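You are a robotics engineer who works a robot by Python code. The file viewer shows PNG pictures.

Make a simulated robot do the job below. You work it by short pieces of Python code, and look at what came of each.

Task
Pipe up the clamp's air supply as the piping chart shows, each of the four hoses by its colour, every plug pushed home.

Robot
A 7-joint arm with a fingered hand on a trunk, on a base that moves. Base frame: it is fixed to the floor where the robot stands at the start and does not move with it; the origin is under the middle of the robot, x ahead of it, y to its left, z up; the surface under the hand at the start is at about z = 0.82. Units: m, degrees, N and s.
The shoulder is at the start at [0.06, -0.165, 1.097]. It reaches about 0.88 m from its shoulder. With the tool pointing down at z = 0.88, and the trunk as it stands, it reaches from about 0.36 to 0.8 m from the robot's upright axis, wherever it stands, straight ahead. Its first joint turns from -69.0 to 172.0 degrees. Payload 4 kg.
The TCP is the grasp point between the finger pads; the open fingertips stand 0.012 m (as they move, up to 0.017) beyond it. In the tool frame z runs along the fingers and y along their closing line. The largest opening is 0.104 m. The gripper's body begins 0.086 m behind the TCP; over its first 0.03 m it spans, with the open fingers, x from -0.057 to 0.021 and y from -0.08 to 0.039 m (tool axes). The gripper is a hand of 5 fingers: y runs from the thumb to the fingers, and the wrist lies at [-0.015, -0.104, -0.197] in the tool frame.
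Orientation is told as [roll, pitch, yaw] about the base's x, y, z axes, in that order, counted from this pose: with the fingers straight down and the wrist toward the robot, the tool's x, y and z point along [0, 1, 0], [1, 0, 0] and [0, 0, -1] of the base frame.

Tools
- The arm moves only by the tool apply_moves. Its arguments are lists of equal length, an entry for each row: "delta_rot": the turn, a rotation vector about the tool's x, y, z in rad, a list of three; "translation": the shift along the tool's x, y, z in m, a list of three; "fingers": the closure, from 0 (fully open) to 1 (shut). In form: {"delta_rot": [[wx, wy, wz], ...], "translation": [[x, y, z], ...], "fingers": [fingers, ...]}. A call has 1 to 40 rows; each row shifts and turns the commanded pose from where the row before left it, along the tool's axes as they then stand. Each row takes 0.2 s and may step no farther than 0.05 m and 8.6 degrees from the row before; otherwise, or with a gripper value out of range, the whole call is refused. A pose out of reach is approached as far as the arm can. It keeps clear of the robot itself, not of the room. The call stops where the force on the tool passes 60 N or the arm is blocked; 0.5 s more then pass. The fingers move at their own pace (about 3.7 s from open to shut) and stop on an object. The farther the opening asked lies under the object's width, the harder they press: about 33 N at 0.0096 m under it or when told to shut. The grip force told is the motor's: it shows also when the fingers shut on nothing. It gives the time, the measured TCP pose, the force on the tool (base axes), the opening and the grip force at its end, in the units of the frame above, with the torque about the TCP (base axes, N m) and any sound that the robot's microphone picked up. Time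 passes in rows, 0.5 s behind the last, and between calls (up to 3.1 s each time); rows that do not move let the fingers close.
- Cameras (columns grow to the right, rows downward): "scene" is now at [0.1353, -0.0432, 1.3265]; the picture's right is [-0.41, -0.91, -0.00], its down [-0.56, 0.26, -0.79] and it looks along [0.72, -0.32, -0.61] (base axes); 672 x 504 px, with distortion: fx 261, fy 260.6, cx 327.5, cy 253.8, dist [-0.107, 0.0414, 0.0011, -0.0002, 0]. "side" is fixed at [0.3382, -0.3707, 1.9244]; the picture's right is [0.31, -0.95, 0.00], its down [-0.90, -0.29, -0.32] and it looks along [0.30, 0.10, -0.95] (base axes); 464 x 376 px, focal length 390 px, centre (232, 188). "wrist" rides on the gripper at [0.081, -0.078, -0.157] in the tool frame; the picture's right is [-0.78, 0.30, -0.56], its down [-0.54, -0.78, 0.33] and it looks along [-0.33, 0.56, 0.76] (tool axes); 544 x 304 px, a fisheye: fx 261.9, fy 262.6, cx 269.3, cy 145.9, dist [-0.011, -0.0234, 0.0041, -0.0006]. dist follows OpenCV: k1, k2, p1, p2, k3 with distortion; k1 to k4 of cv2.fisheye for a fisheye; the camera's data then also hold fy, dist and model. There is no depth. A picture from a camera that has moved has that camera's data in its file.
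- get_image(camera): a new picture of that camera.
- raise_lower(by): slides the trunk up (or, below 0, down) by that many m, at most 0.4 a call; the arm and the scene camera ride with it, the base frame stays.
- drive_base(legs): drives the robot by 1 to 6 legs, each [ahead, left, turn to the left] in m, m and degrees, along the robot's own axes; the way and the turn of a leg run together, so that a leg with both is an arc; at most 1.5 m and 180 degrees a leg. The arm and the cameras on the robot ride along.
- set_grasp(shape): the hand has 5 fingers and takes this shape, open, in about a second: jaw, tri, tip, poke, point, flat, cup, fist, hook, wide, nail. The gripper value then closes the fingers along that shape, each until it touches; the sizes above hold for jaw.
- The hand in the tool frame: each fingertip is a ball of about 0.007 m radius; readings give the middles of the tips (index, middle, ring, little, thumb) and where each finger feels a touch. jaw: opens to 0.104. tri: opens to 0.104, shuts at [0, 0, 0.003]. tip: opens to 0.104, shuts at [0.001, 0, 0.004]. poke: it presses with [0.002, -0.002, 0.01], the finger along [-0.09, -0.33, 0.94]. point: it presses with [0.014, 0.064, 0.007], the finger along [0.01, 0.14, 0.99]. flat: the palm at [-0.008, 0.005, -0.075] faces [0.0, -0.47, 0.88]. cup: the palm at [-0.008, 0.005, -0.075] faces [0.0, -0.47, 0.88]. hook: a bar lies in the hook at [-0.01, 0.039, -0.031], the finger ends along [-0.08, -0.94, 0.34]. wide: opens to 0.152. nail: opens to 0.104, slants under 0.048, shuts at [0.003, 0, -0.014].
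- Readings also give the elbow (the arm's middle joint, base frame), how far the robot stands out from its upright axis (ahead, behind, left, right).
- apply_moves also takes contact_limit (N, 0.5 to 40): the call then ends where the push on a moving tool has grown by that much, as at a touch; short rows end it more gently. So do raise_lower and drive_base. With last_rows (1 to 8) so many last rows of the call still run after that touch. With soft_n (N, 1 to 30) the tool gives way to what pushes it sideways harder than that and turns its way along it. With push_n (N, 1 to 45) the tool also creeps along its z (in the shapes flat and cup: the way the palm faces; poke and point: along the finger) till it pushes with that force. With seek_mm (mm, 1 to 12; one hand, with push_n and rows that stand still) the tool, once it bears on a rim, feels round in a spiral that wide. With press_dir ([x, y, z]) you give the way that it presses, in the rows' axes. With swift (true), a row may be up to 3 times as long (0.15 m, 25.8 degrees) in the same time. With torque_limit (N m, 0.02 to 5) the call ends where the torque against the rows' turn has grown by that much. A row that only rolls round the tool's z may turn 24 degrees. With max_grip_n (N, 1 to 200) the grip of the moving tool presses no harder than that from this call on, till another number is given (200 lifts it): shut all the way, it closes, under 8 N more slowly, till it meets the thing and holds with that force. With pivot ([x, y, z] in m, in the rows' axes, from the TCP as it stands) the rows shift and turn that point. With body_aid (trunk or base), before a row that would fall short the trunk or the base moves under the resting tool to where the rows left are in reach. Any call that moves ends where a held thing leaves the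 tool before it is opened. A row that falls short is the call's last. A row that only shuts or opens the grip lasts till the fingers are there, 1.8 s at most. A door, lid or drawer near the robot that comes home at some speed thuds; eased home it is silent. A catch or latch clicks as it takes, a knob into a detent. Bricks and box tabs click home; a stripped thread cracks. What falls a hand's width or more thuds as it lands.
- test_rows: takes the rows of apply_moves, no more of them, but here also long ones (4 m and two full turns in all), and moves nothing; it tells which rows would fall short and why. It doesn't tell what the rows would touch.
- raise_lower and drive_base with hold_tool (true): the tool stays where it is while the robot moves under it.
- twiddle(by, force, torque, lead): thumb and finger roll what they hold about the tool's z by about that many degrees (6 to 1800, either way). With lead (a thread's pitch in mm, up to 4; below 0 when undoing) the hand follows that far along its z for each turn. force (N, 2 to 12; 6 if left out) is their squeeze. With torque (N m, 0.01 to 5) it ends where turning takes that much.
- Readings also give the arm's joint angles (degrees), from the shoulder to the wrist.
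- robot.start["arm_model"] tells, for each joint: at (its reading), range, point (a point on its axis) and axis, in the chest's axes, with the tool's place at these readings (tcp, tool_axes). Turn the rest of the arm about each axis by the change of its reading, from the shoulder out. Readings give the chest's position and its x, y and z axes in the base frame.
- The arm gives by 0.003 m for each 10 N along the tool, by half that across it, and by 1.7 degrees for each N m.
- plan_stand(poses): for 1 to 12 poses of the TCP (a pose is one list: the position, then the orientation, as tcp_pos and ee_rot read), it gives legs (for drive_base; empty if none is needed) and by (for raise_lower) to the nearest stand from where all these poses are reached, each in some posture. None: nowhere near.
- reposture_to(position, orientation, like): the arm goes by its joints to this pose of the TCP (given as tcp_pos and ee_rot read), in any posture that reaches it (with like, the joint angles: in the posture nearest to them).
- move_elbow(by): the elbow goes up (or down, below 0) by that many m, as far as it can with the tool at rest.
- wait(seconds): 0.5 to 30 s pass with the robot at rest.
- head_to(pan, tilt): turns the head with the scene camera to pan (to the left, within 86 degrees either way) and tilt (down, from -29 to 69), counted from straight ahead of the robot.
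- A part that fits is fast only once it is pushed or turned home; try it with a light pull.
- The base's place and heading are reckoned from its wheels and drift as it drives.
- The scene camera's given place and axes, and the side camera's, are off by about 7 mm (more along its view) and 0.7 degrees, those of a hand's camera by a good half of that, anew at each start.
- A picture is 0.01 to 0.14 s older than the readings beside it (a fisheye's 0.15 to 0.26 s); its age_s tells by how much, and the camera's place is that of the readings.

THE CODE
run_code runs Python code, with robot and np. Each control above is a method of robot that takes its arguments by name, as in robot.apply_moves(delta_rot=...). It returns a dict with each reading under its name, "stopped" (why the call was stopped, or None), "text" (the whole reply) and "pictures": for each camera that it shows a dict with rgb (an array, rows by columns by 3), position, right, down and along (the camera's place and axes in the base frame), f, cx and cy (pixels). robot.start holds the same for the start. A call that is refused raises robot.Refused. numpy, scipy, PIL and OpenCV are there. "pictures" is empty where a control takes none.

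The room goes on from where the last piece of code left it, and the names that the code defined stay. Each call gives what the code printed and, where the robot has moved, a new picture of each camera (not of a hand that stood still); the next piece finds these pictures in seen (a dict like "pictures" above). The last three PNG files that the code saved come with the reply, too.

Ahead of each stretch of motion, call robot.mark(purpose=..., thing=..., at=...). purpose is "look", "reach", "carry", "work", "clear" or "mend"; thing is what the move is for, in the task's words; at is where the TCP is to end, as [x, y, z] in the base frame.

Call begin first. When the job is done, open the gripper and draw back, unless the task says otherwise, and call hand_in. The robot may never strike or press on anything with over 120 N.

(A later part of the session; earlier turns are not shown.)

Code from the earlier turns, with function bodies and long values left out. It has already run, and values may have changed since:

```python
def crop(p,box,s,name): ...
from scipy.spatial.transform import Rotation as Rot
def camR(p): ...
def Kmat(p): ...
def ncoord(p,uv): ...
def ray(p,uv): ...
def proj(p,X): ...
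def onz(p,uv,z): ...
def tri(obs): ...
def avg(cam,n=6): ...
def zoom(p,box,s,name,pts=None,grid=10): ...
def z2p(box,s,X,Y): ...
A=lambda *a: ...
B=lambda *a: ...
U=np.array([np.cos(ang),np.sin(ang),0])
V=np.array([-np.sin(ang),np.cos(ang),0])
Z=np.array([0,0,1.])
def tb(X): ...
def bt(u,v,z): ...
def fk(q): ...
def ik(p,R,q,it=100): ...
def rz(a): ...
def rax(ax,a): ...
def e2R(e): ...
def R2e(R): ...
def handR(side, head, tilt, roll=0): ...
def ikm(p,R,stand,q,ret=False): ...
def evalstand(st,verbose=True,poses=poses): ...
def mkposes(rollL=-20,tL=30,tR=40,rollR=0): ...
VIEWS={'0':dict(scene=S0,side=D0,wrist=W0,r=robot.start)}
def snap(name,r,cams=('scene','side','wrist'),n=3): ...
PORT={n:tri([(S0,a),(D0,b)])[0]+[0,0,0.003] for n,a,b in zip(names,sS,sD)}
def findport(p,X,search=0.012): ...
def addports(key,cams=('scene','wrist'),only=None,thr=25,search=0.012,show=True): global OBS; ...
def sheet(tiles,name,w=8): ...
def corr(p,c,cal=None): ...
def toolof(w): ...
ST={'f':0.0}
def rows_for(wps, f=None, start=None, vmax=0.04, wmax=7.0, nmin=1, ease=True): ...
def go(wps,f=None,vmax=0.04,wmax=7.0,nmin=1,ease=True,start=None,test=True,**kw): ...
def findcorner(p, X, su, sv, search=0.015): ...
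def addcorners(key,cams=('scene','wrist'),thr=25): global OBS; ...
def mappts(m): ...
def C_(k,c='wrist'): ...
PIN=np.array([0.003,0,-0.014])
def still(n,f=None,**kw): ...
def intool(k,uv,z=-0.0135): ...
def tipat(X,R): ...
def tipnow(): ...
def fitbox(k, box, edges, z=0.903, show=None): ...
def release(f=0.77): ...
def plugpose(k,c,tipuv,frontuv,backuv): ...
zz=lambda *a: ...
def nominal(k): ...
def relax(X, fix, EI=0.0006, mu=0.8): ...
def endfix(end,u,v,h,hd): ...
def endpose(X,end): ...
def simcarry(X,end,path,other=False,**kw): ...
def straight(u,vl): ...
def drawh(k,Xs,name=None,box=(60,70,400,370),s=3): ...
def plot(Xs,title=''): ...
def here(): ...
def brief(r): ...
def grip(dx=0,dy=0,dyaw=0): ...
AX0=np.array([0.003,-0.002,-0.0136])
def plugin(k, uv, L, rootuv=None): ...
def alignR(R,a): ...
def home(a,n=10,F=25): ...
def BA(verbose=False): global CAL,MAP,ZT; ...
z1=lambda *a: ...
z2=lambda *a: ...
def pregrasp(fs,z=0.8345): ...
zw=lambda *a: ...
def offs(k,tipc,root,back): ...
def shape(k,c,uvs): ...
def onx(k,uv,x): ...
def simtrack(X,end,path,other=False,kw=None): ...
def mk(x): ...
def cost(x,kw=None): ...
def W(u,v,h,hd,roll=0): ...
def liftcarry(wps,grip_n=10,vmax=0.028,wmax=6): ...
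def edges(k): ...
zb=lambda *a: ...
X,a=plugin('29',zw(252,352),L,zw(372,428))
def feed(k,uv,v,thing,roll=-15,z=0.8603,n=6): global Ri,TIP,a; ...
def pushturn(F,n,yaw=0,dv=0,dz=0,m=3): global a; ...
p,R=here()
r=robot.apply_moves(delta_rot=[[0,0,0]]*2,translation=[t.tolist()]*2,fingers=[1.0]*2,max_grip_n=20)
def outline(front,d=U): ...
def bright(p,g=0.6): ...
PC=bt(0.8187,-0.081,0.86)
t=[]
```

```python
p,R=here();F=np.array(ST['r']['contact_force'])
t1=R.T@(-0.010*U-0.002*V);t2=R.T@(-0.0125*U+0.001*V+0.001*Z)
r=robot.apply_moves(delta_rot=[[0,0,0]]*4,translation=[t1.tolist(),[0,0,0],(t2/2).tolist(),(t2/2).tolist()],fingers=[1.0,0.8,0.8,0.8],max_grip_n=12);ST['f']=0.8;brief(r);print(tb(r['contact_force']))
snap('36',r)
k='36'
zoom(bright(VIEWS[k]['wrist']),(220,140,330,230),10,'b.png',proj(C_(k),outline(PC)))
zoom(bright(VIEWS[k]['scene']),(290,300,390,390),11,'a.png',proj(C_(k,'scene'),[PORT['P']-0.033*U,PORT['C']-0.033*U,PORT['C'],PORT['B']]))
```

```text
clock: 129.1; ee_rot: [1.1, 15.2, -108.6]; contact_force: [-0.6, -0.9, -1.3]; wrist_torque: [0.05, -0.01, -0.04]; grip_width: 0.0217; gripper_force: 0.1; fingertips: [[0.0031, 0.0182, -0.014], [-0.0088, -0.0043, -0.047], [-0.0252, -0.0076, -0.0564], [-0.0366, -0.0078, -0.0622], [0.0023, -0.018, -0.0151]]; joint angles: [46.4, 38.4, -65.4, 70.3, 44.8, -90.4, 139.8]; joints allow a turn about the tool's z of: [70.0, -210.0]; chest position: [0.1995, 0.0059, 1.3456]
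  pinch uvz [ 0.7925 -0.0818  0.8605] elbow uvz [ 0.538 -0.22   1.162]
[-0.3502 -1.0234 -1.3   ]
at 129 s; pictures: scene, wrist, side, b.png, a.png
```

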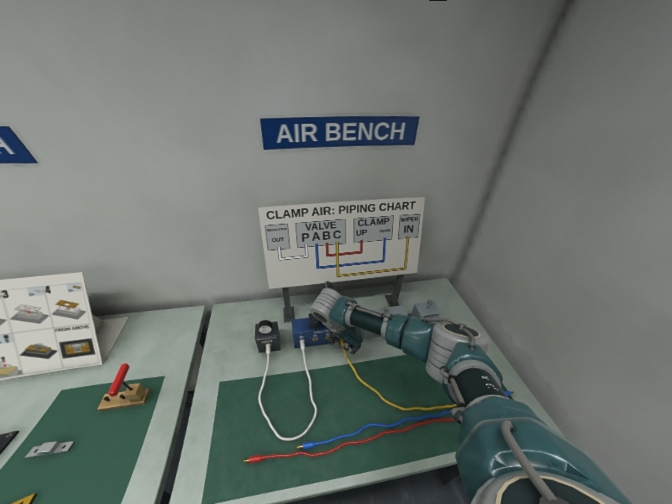

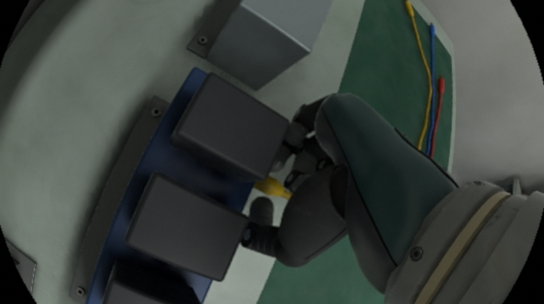

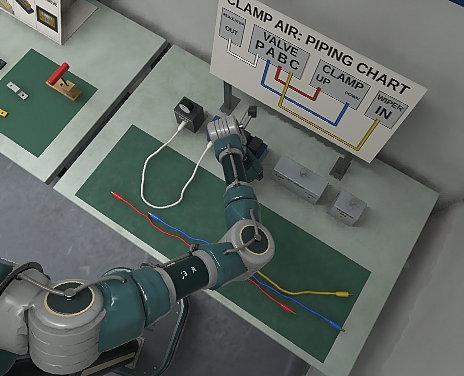

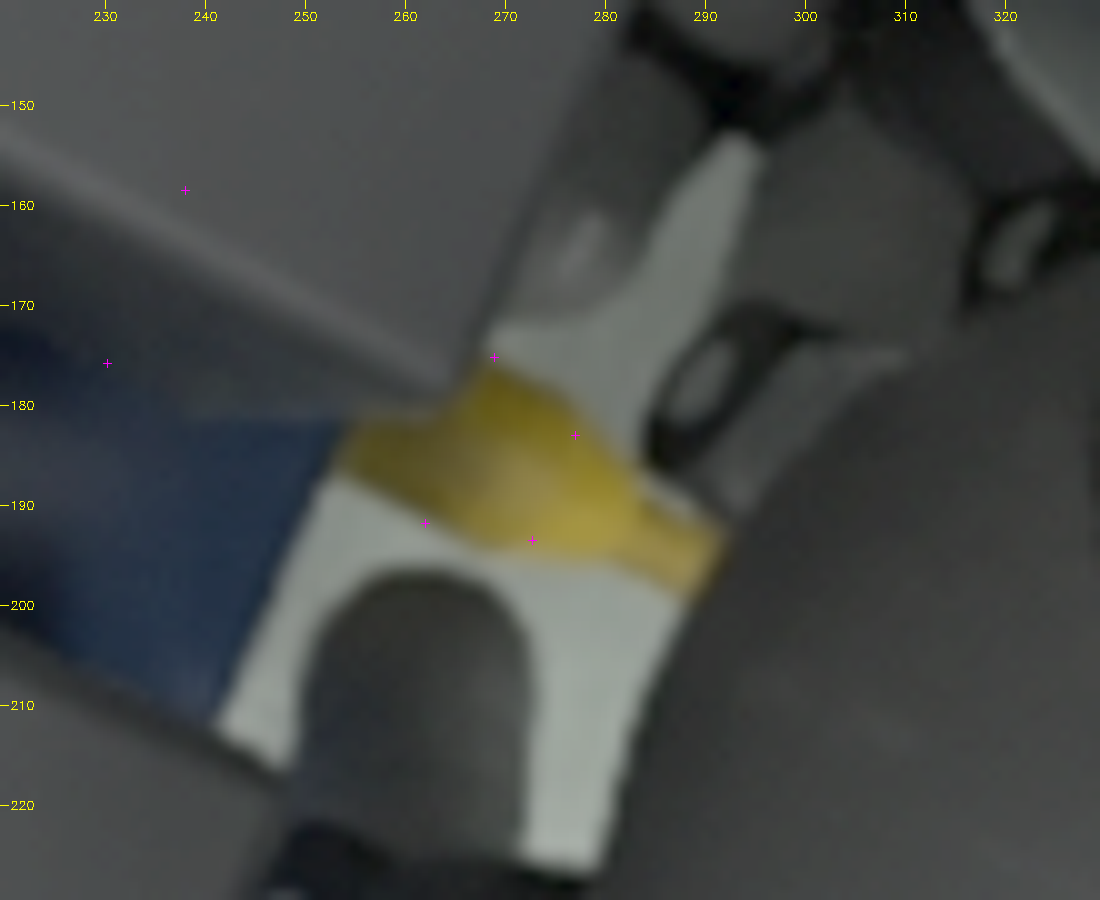

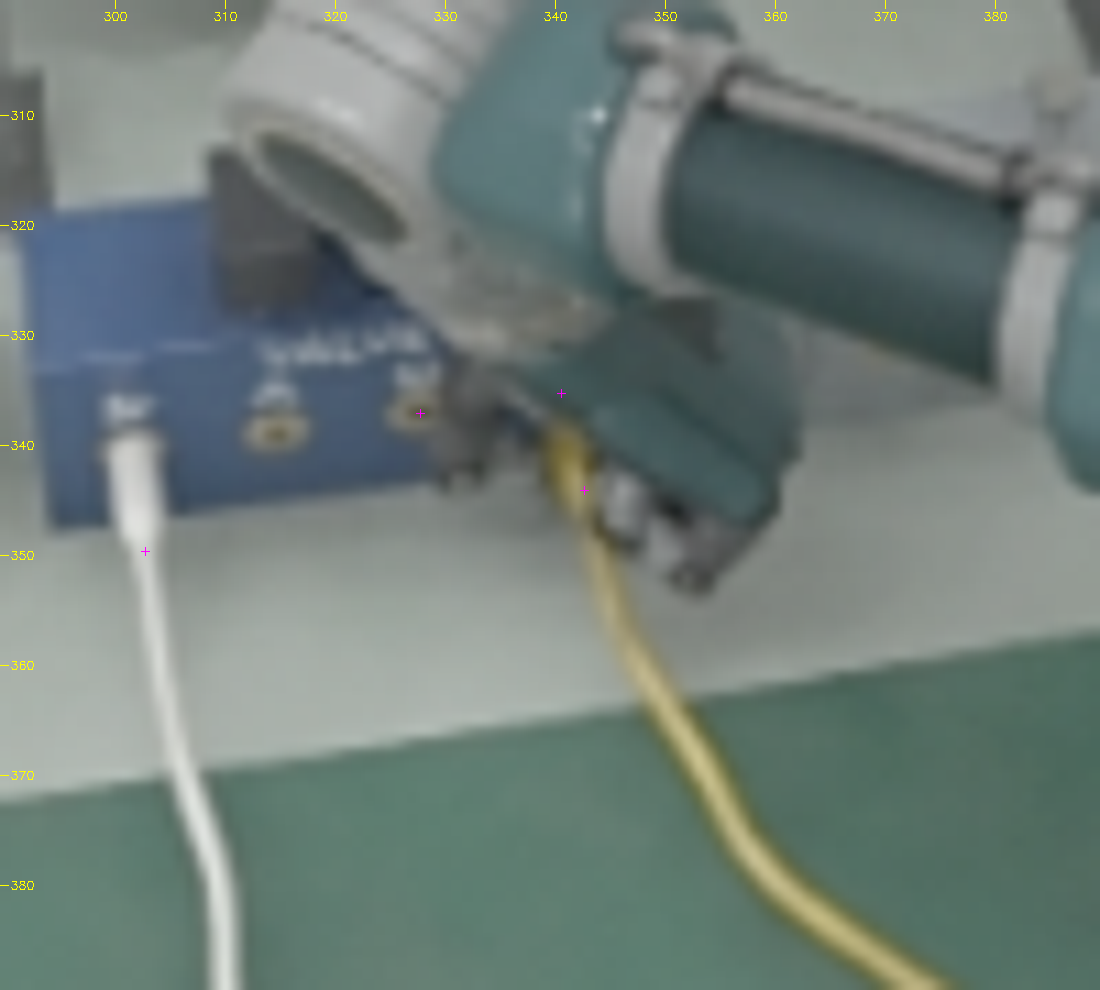

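```python
p,R=here()
r=robot.apply_moves(delta_rot=[(R.T@Z*np.radians(-3)).tolist(),[0,0,0],[0,0,0]],translation=[(R.T@(0.003*U+0.0007*V)).tolist(),[0,0,0],[0,0,0]],fingers=[0.8,1.0,1.0],pivot=AX0.tolist(),max_grip_n=10);ST['f']=1.0;brief(r);print(tb(r['contact_force']))
ok=False
if r['grip_width']>0.0055:
    robot.mark(purpose='work',thing='yellow plug into valve C',at=bt(0.80,-0.078,0.846).tolist())
    def pushturn(F,n,yaw=0,dv=0,dz=0,m=3,g=22):
        global a
        p,R=here();w=R.T@(Z*np.radians(yaw))/m;t=R.T@(V*dv+Z*dz)/m;am=Rot.from_rotvec(w*m/2).inv().apply(R.T@U)
        r=robot.apply_moves(delta_rot=[w.tolist()]*m+[[0,0,0]]*(n-m),translation=[t.tolist()]*m+[[0,0,0]]*(n-m),fingers=[1.0]*n,push_n=F,press_dir=am.tolist(),pivot=AX0.tolist(),max_grip_n=g)
        brief(r);tipnow();print('  F',tb(r['contact_force']).round(1),'T',tb(r['wrist_torque']).round(2));a=here()[1].T@U
        if 'snap' in r['text']:
            tb_=(-t*m/4).tolist()
            r=robot.apply_moves(delta_rot=[[0,0,0]]*8,translation=[tb_]*4+[[0,0,0]]*4,fingers=[1.0]*8,push_n=4,press_dir=(-a).tolist(),max_grip_n=12);brief(r);tipnow();print('  F',tb(r['contact_force']).round(1));return r,True
        return r,False
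    r,ok=pushturn(22,10,0,0.003,0.0005,m=6)
snap('37',r)
k='37'
zoom(bright(VIEWS[k]['wrist']),(220,140,330,230),10,'b.png',proj(C_(k),outline(PC)))
```

```text
clock: 131.4; ee_rot: [1.0, 15.3, -111.3]; contact_force: [0.1, 0.1, 0.5]; mean force: [0.29, 0.21, -0.12]; wrist_torque: [-0.03, 0.01, 0.02]; grip_width: 0.0103; gripper_force: 10.2; fingertips: [[0.0028, 0.0117, -0.0131], [-0.0086, -0.0035, -0.0556], [-0.0249, -0.0065, -0.0625], [-0.036, -0.0072, -0.0683], [0.0032, -0.0096, -0.0154]]; touch: [[0.001, 0.007, -0.0107], -, -, -, [0.0045, -0.0044, -0.0124]]; joint angles: [46.7, 37.4, -64.7, 68.8, 45.1, -91.1, 141.3]; joints allow a turn about the tool's z of: [70.0, -210.0]; chest position: [0.1998, 0.006, 1.3456]
  pinch uvz [ 0.7956 -0.0806  0.861 ] elbow uvz [ 0.54  -0.219  1.159]
[0.0711 0.1222 0.5   ]
clock: 133.9; ee_rot: [0.6, 15.2, -111.7]; contact_force: [-17.8, 2.7, 1.7]; mean force: [-16.43, 2.87, 1.55]; wrist_torque: [-0.01, -0.22, -0.22]; grip_width: 0.0084; gripper_force: 22.0; fingertips: [[0.0044, 0.0122, -0.0141], [-0.0094, -0.0013, -0.0581], [-0.025, -0.0037, -0.0646], [-0.037, -0.0056, -0.0699], [-0.0009, -0.0082, -0.0169]]; touch: [[0.0037, 0.0089, -0.0139], -, -, -, [-0.0014, -0.0029, -0.0152]]; joint angles: [48.4, 34.7, -64.6, 62.7, 44.9, -90.3, 138.6]; joints allow a turn about the tool's z of: [50.0, -200.0]; chest position: [0.1945, 0.006, 1.347]; heard: snap
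  pinch uvz [ 0.8092 -0.0791  0.8612] elbow uvz [ 0.547 -0.201  1.161]
  tip [ 0.8415 -0.0815  0.8611]
  F [-17.9  -1.9   1.7] T [ 0.05 -0.22 -0.22]
clock: 135.7; ee_rot: [1.0, 15.4, -111.4]; contact_force: [4.6, -0.5, -0.3]; mean force: [6.06, -1.04, 0.0]; wrist_torque: [0.03, 0.04, 0.01]; grip_width: 0.0088; gripper_force: 12.5; fingertips: [[0.0043, 0.0122, -0.0136], [-0.0094, -0.0013, -0.0581], [-0.025, -0.0037, -0.0646], [-0.037, -0.0056, -0.0699], [0.0023, -0.0095, -0.0156]]; touch: [[0.002, 0.0077, -0.0121], -, -, -, [0.0031, -0.0049, -0.0142]]; joint angles: [47.2, 36.6, -64.0, 66.8, 44.6, -91.0, 140.1]; joints allow a turn about the tool's z of: [60.0, -210.0]; chest position: [0.2008, 0.0044, 1.3462]
  pinch uvz [ 0.8039 -0.0806  0.8628] elbow uvz [ 0.542 -0.212  1.162]
  tip [ 0.8361 -0.0829  0.8629]
  F [ 4.6  0.7 -0.3]
at 136 s; pictures: scene, wrist, side, b.png
```

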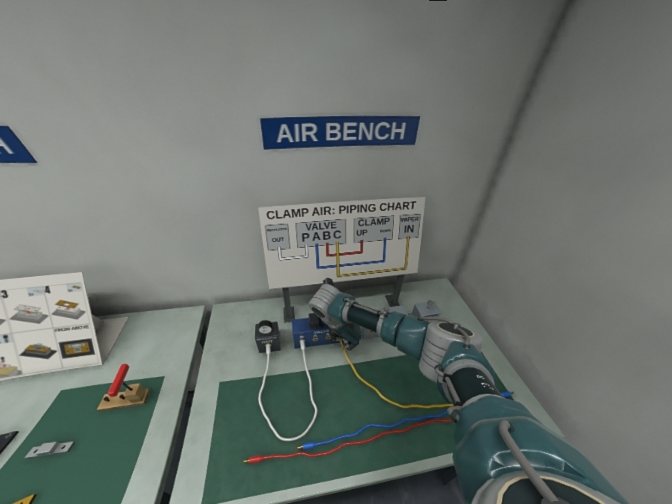

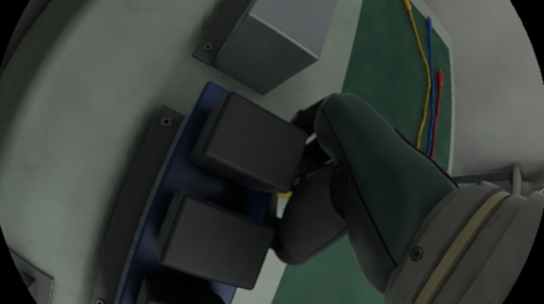

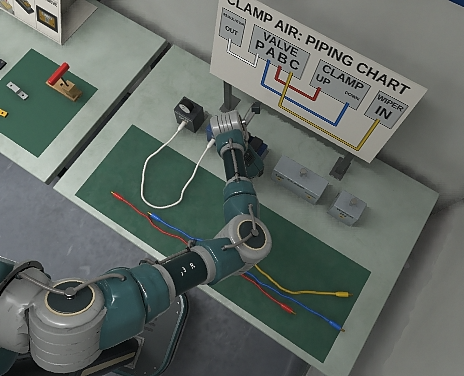

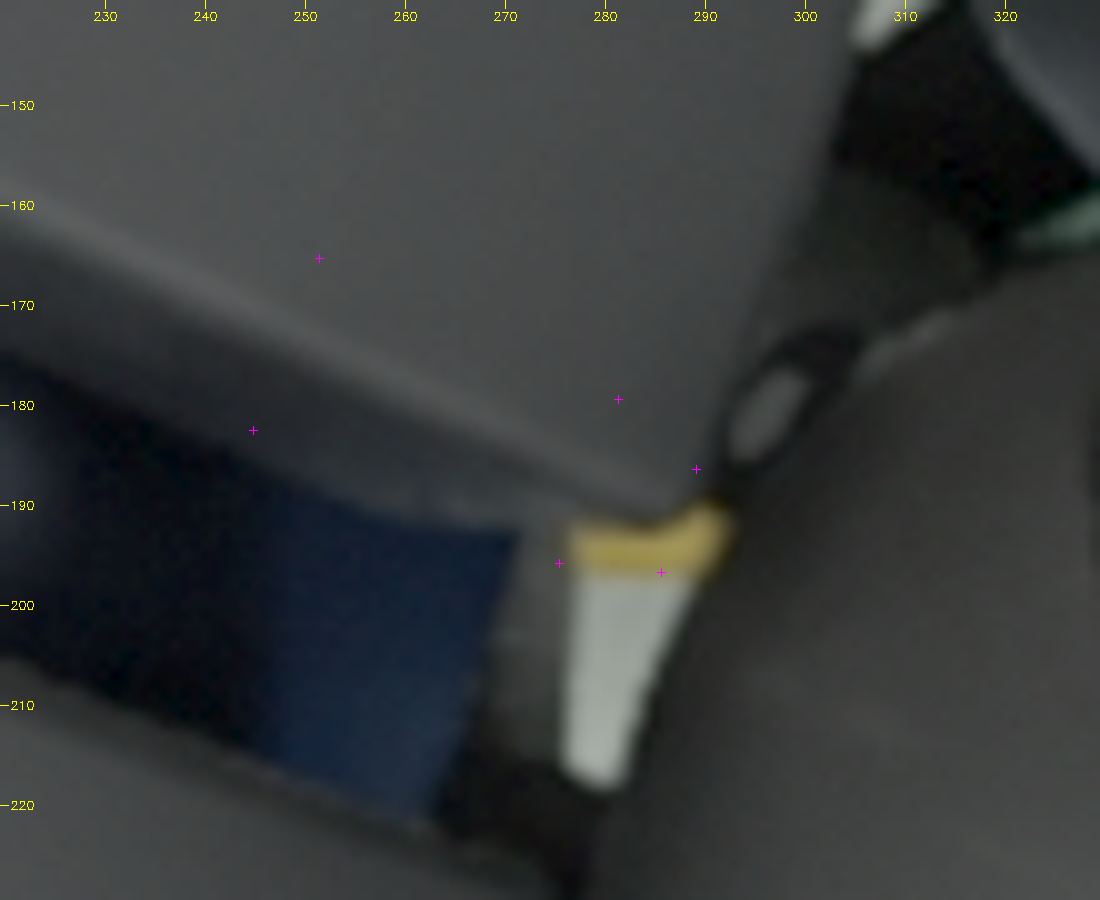

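```python
zoom(VIEWS['37']['side'],(270,260,380,350),10,'c.png')
z1=lambda *a:z2p((270,260),10,*a)
f1=plugpose('37','side',z1(832,346),z1(786,343),z1(660,335))
g,Rg=pregrasp([f1])
def reach(wps,zc,q=None):
    q=np.array(ST['r']['joint angles']) if q is None else q
    for pn,R in wps:
        q,e,m,el=ikm(pn-R@PIN,R,(0.191,0.059,0,zc),q);print(zc,tb(pn).round(2),q.round(0),round(e,4),round(m),el.round(2))
wps=[W(.75,-.15,.09,-12,-10),(g+0.045*Z+0.02*V,handR(1,f1[2]+5,0,0)),(g,Rg),W(.803,-.386,.034,-4,-15)]
for zc in [1.346,1.385]:reach(wps,zc)
print(robot.test_rows(**rows_for(wps[:3]))['text'])
```

```text
front [ 0.6493 -0.508   0.8265] head -60.5 stem 0.0125 body 0.0343
1.346 [ 0.75 -0.15  0.92] [ 56.  53. -81.  85.  58. -94. 152.] 0.0 20 [ 0.53 -0.29  1.23]
1.346 [ 0.64 -0.47  0.88] [ 40.  70. -76.  56.  74. -85. 150.] 0.0 22 [ 0.46 -0.36  1.25]
1.346 [ 0.64 -0.49  0.83] [ 38.  59. -72.  34.  74. -82. 143.] 0.0 29 [ 0.48 -0.32  1.2 ]
1.346 [ 0.8  -0.39  0.86] [ 46.  57. -68.  45.  61. -66. 104.] 0.0 43 [ 0.51 -0.31  1.21]
1.385 [ 0.75 -0.15  0.92] [ 48.  50. -74.  80.  52. -93. 150.] 0.0 22 [ 0.53 -0.28  1.23]
1.385 [ 0.64 -0.47  0.88] [ 35.  64. -69.  47.  70. -83. 147.] 0.0 25 [ 0.46 -0.34  1.25]
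1.385 [ 0.64 -0.49  0.83] [ 39.  45. -59.   7.  62. -77. 130.] 0.002 5 [ 0.51 -0.26  1.2 ]
1.385 [ 0.8  -0.39  0.86] [ 43.  49. -60.  33.  56. -62.  99.] 0.0 31 [ 0.51 -0.28  1.22]
every row is in reach
fingertips at the last pose, as now bent (base frame): [[0.479, -0.643, 0.833], [0.489, -0.627, 0.877], [0.487, -0.611, 0.884], [0.486, -0.599, 0.889], [0.5, -0.636, 0.835]]
at 136 s; pictures: scene, wrist, side, c.png
```

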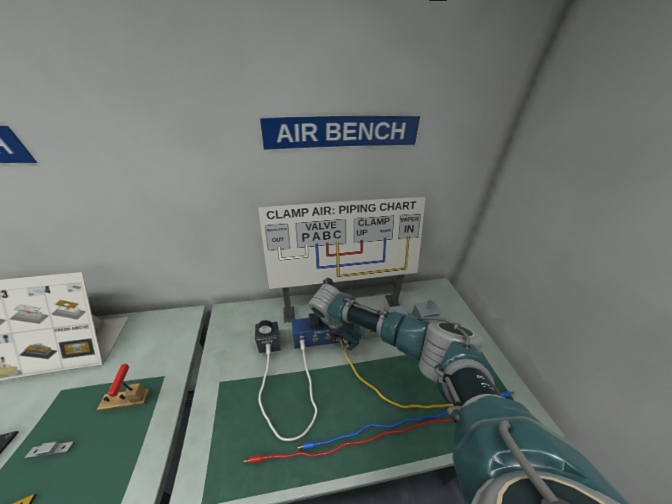

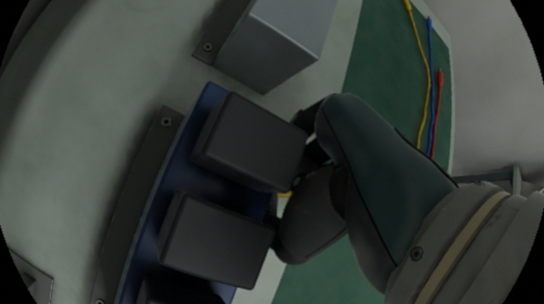

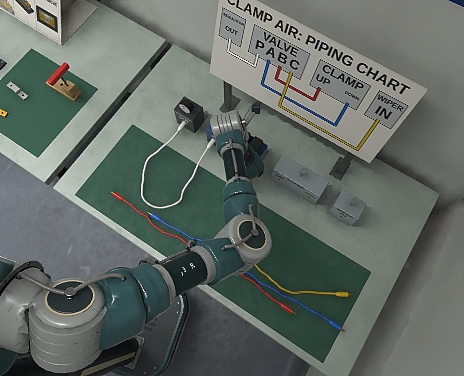

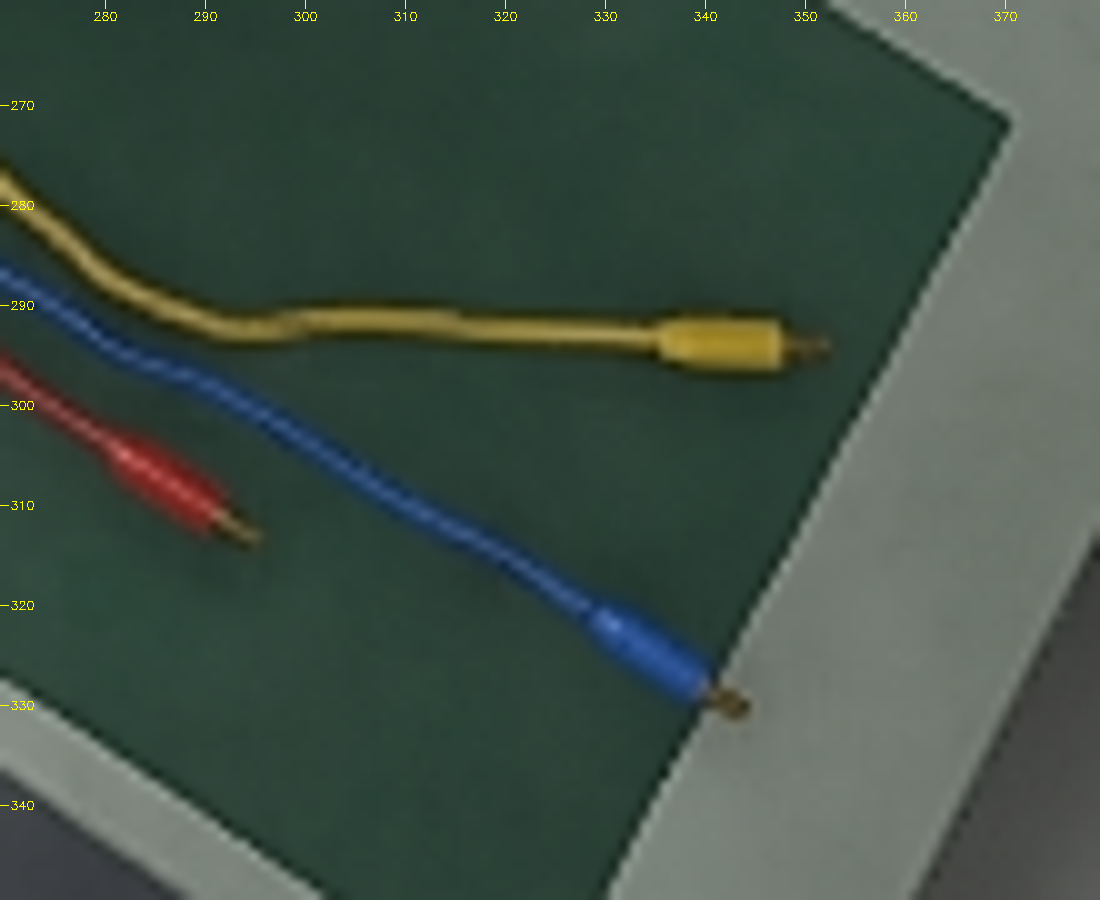

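```python
f1=plugpose('37','side',z1(832,349),z1(783,346),z1(659,339))
def pregrasp(fs,z=0.8345,skew=-4):
    fr=np.mean([f[0] for f in fs],0);h=np.mean([f[2] for f in fs]);d=rz(h)@U;R=handR(1,h+skew,0,0);g=fr-0.019*d+0.0012*R[:,1];g[2]=z;return g,R
g,Rg=pregrasp([f1])
release()
robot.mark(purpose='reach',thing='yellow hose, right plug',at=[g[0],g[1],0.813])
r=go([W(.75,-.14,.08,-14,-10),(g+0.04*Z+0.02*V,handR(1,f1[2],0,0)),(g,Rg)])
snap('38',r)
zoom(bright(VIEWS['38']['wrist']),(200,120,340,260),8,'a.png',nominal('38'))
zoom(VIEWS['38']['side'],(150,90,280,190),9,'b.png')
```

```text
front [ 0.6481 -0.5077  0.8265] head -60.2 stem 0.0133 body 0.0338
clock: 138.6; ee_rot: [1.0, 15.3, -111.5]; contact_force: [0.5, 0.2, 0.0]; wrist_torque: [0.0, -0.05, 0.02]; grip_width: 0.0242; gripper_force: 0.1; fingertips: [[0.0021, 0.0203, -0.0143], [-0.0091, -0.004, -0.0464], [-0.0252, -0.0074, -0.0554], [-0.0353, -0.0079, -0.0614], [0.0012, -0.0184, -0.0158]]; joint angles: [46.3, 40.0, -62.9, 73.8, 45.5, -94.4, 142.1]; joints allow a turn about the tool's z of: [70.0, -270.0]; chest position: [0.2, 0.0054, 1.3472]
  pinch uvz [ 0.7901 -0.0857  0.8828] elbow uvz [ 0.535 -0.229  1.164]
13 rows
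clock: 142.3; ee_rot: [-0.1, 0.0, -168.8]; contact_force: [-1.1, 0.1, 0.6]; wrist_torque: [0.03, 0.02, 0.0]; grip_width: 0.0242; gripper_force: 0.0; fingertips: [[0.0021, 0.0203, -0.0143], [-0.0091, -0.004, -0.0464], [-0.0252, -0.0074, -0.0554], [-0.0353, -0.0079, -0.0614], [0.0012, -0.0184, -0.0158]]; joint angles: [31.9, 58.2, -55.1, 35.4, 64.2, -87.1, 145.0]; joints allow a turn about the tool's z of: [10.0, -120.0]; chest position: [0.1986, 0.0026, 1.346]
  pinch uvz [ 0.6368 -0.4902  0.8315] elbow uvz [ 0.467 -0.329  1.19 ]
  err mm [-0.8  1.4 -3. ] deg [0.2  0.21 0.05]
at 142 s; pictures: scene, wrist, side, a.png, b.png
```

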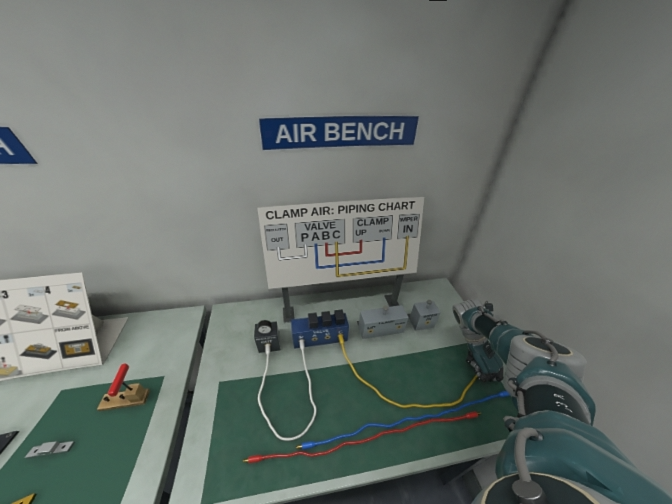

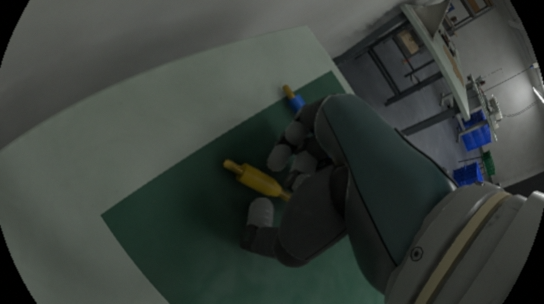

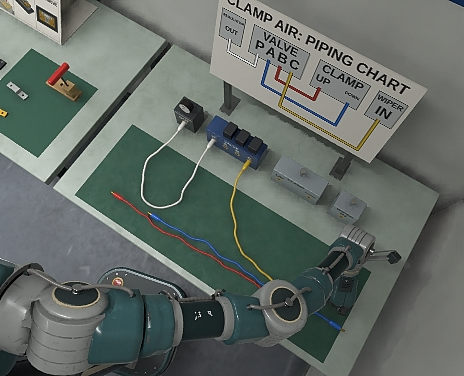

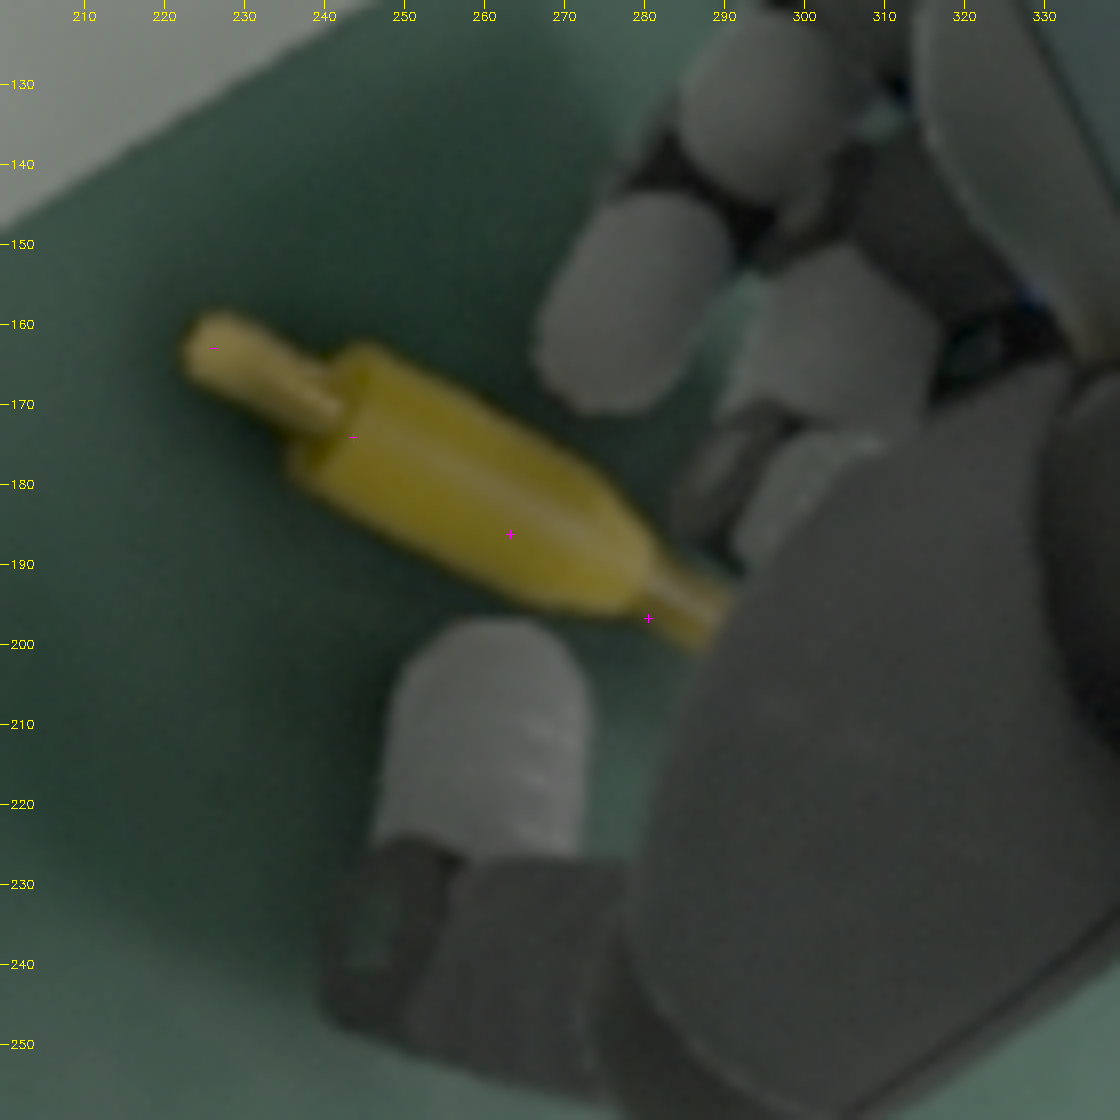

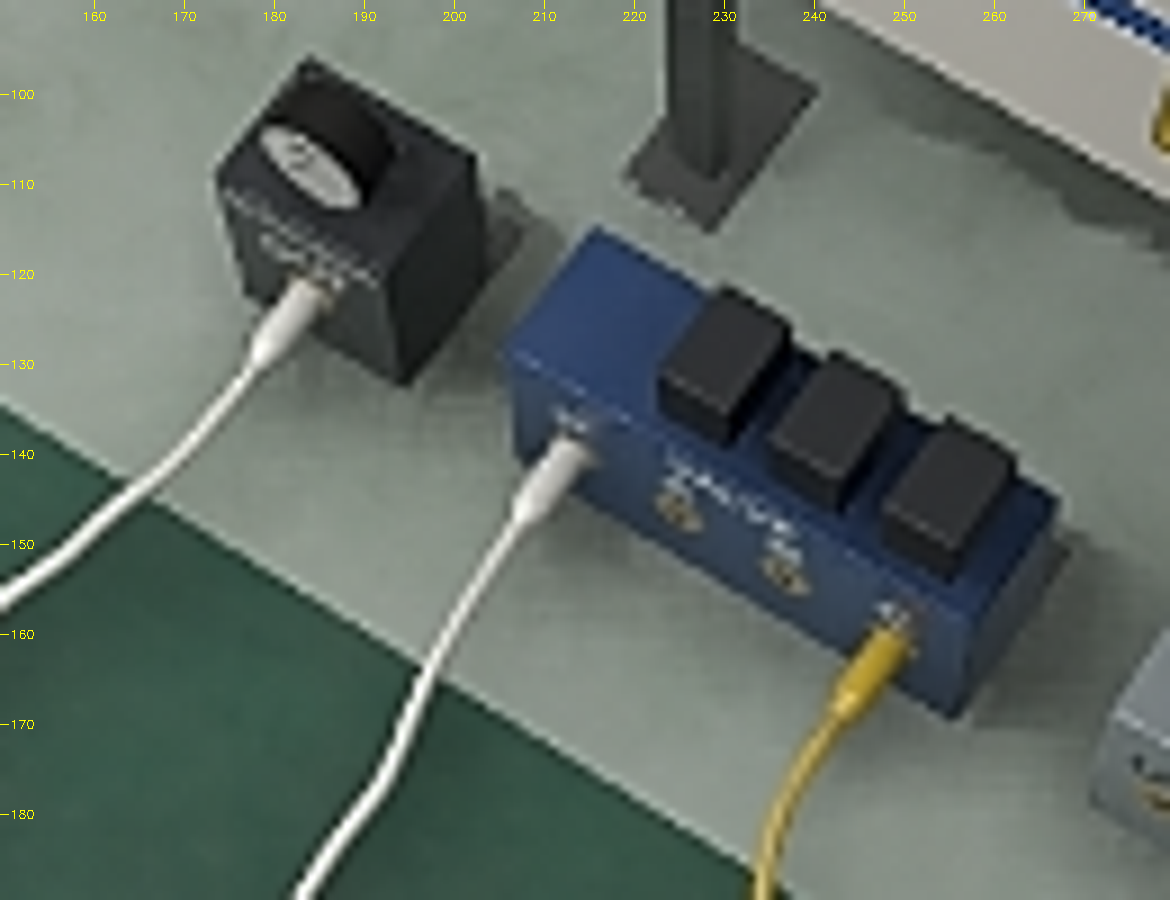

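```python
o=offs('38',(218,348),(322,408),(645,580))
r=grip(o[0]-0.001,o[1],0)
snap('39',r,cams=('wrist',))
zoom(bright(VIEWS['39']['wrist']),(200,120,340,260),8,'a.png')
if 0.006<r['grip_width']<0.013:
    robot.mark(purpose='carry',thing='yellow hose, right plug',at=bt(0.765,-0.385,0.846).tolist())
    TIP=np.array([0.036,-0.004,-0.0136]);Ri=handR(1,-4,0,-15)
    r=liftcarry([W(.72,-.47,.034,-45,-5),tipat(bt(0.80,-0.387,0.8603),Ri)],9);tipnow()
    snap('40',r)
    zoom(bright(VIEWS['40']['wrist']),(200,120,340,260),8,'b.png')
    zoom(VIEWS['40']['wrist'],(40,0,340,280),4,'c.png',edges('40'),grid=20)
```

```text
[[ 0.0341 -0.0007 -0.0091]
 [ 0.0236 -0.0002 -0.0091]
 [-0.0115  0.0022 -0.0089]]
(np.float64(0.0020207315112790135), np.float64(0.0022631795603131654), np.float64(3.790197607006317))
clock: 142.8; ee_rot: [-0.1, 0.0, -168.9]; contact_force: [1.2, -0.1, 0.2]; wrist_torque: [0.01, -0.01, 0.0]; grip_width: 0.0242; gripper_force: 0.1; fingertips: [[0.0021, 0.0203, -0.0143], [-0.0091, -0.004, -0.0464], [-0.0252, -0.0074, -0.0554], [-0.0353, -0.0079, -0.0614], [0.0012, -0.0184, -0.0158]]; joint angles: [32.1, 57.6, -55.1, 33.9, 64.1, -86.5, 144.3]; joints allow a turn about the tool's z of: [10.0, -120.0]; chest position: [0.1989, 0.0026, 1.346]
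  pinch uvz [ 0.6358 -0.4929  0.8272] elbow uvz [ 0.469 -0.324  1.187]
clock: 143.8; ee_rot: [0.0, -0.1, -168.9]; contact_force: [-0.8, 0.6, 3.1]; mean force: [-0.47, -0.08, 1.48]; wrist_torque: [-0.02, 0.07, -0.02]; grip_width: 0.0247; gripper_force: 0.0; fingertips: [[0.0028, 0.0198, -0.0142], [-0.0091, -0.004, -0.0464], [-0.0252, -0.0074, -0.0554], [-0.0353, -0.0079, -0.0614], [0.0012, -0.0184, -0.0158]]; touch: [[0.0057, 0.015, -0.0074], -, -, -, -]; joint angles: [32.4, 56.9, -55.2, 32.6, 63.8, -86.3, 143.7]; joints allow a turn about the tool's z of: [10.0, -120.0]; chest position: [0.1973, 0.0033, 1.3475]
  pinch uvz [ 0.6359 -0.4929  0.8265] elbow uvz [ 0.471 -0.32   1.183]
clock: 145.7; ee_rot: [-0.1, -0.1, -168.9]; contact_force: [-0.1, 0.1, 3.0]; mean force: [-0.5, -0.12, 1.8]; wrist_torque: [0.01, 0.03, -0.01]; grip_width: 0.0096; gripper_force: 5.4; fingertips: [[0.0023, 0.0107, -0.0143], [-0.0076, -0.0032, -0.055], [-0.0248, -0.0073, -0.0632], [-0.0356, -0.0078, -0.0682], [0.0013, -0.0135, -0.016]]; touch: [[0.0041, 0.0084, -0.0114], -, -, -, [0.0027, -0.0075, -0.0148]]; joint angles: [32.3, 57.0, -55.1, 32.9, 63.8, -86.3, 143.9]; joints allow a turn about the tool's z of: [10.0, -120.0]; chest position: [0.1975, 0.0029, 1.3474]
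  pinch uvz [ 0.6362 -0.4927  0.8265] elbow uvz [ 0.471 -0.321  1.188]
13 rows
clock: 149.3; ee_rot: [0.4, 15.3, -108.9]; contact_force: [0.3, 0.1, 0.4]; wrist_torque: [0.02, -0.01, 0.03]; grip_width: 0.0078; gripper_force: 8.4; fingertips: [[0.0026, 0.0096, -0.0143], [-0.0082, -0.0024, -0.0575], [-0.0251, -0.0051, -0.0654], [-0.0367, -0.0062, -0.0695], [0.0013, -0.0135, -0.016]]; touch: [[0.0029, 0.0049, -0.0135], -, -, -, [0.0025, -0.0073, -0.015]]; joint angles: [35.1, 63.5, -58.1, 59.8, 56.6, -68.4, 110.8]; joints allow a turn about the tool's z of: [40.0, -60.0]; chest position: [0.1977, 0.0034, 1.3468]
  pinch uvz [ 0.7653 -0.3899  0.8594] elbow uvz [ 0.465 -0.345  1.213]
  tip [ 0.7985 -0.3883  0.8602]
at 149 s; pictures: scene, wrist, side, a.png, b.png, c.png
```

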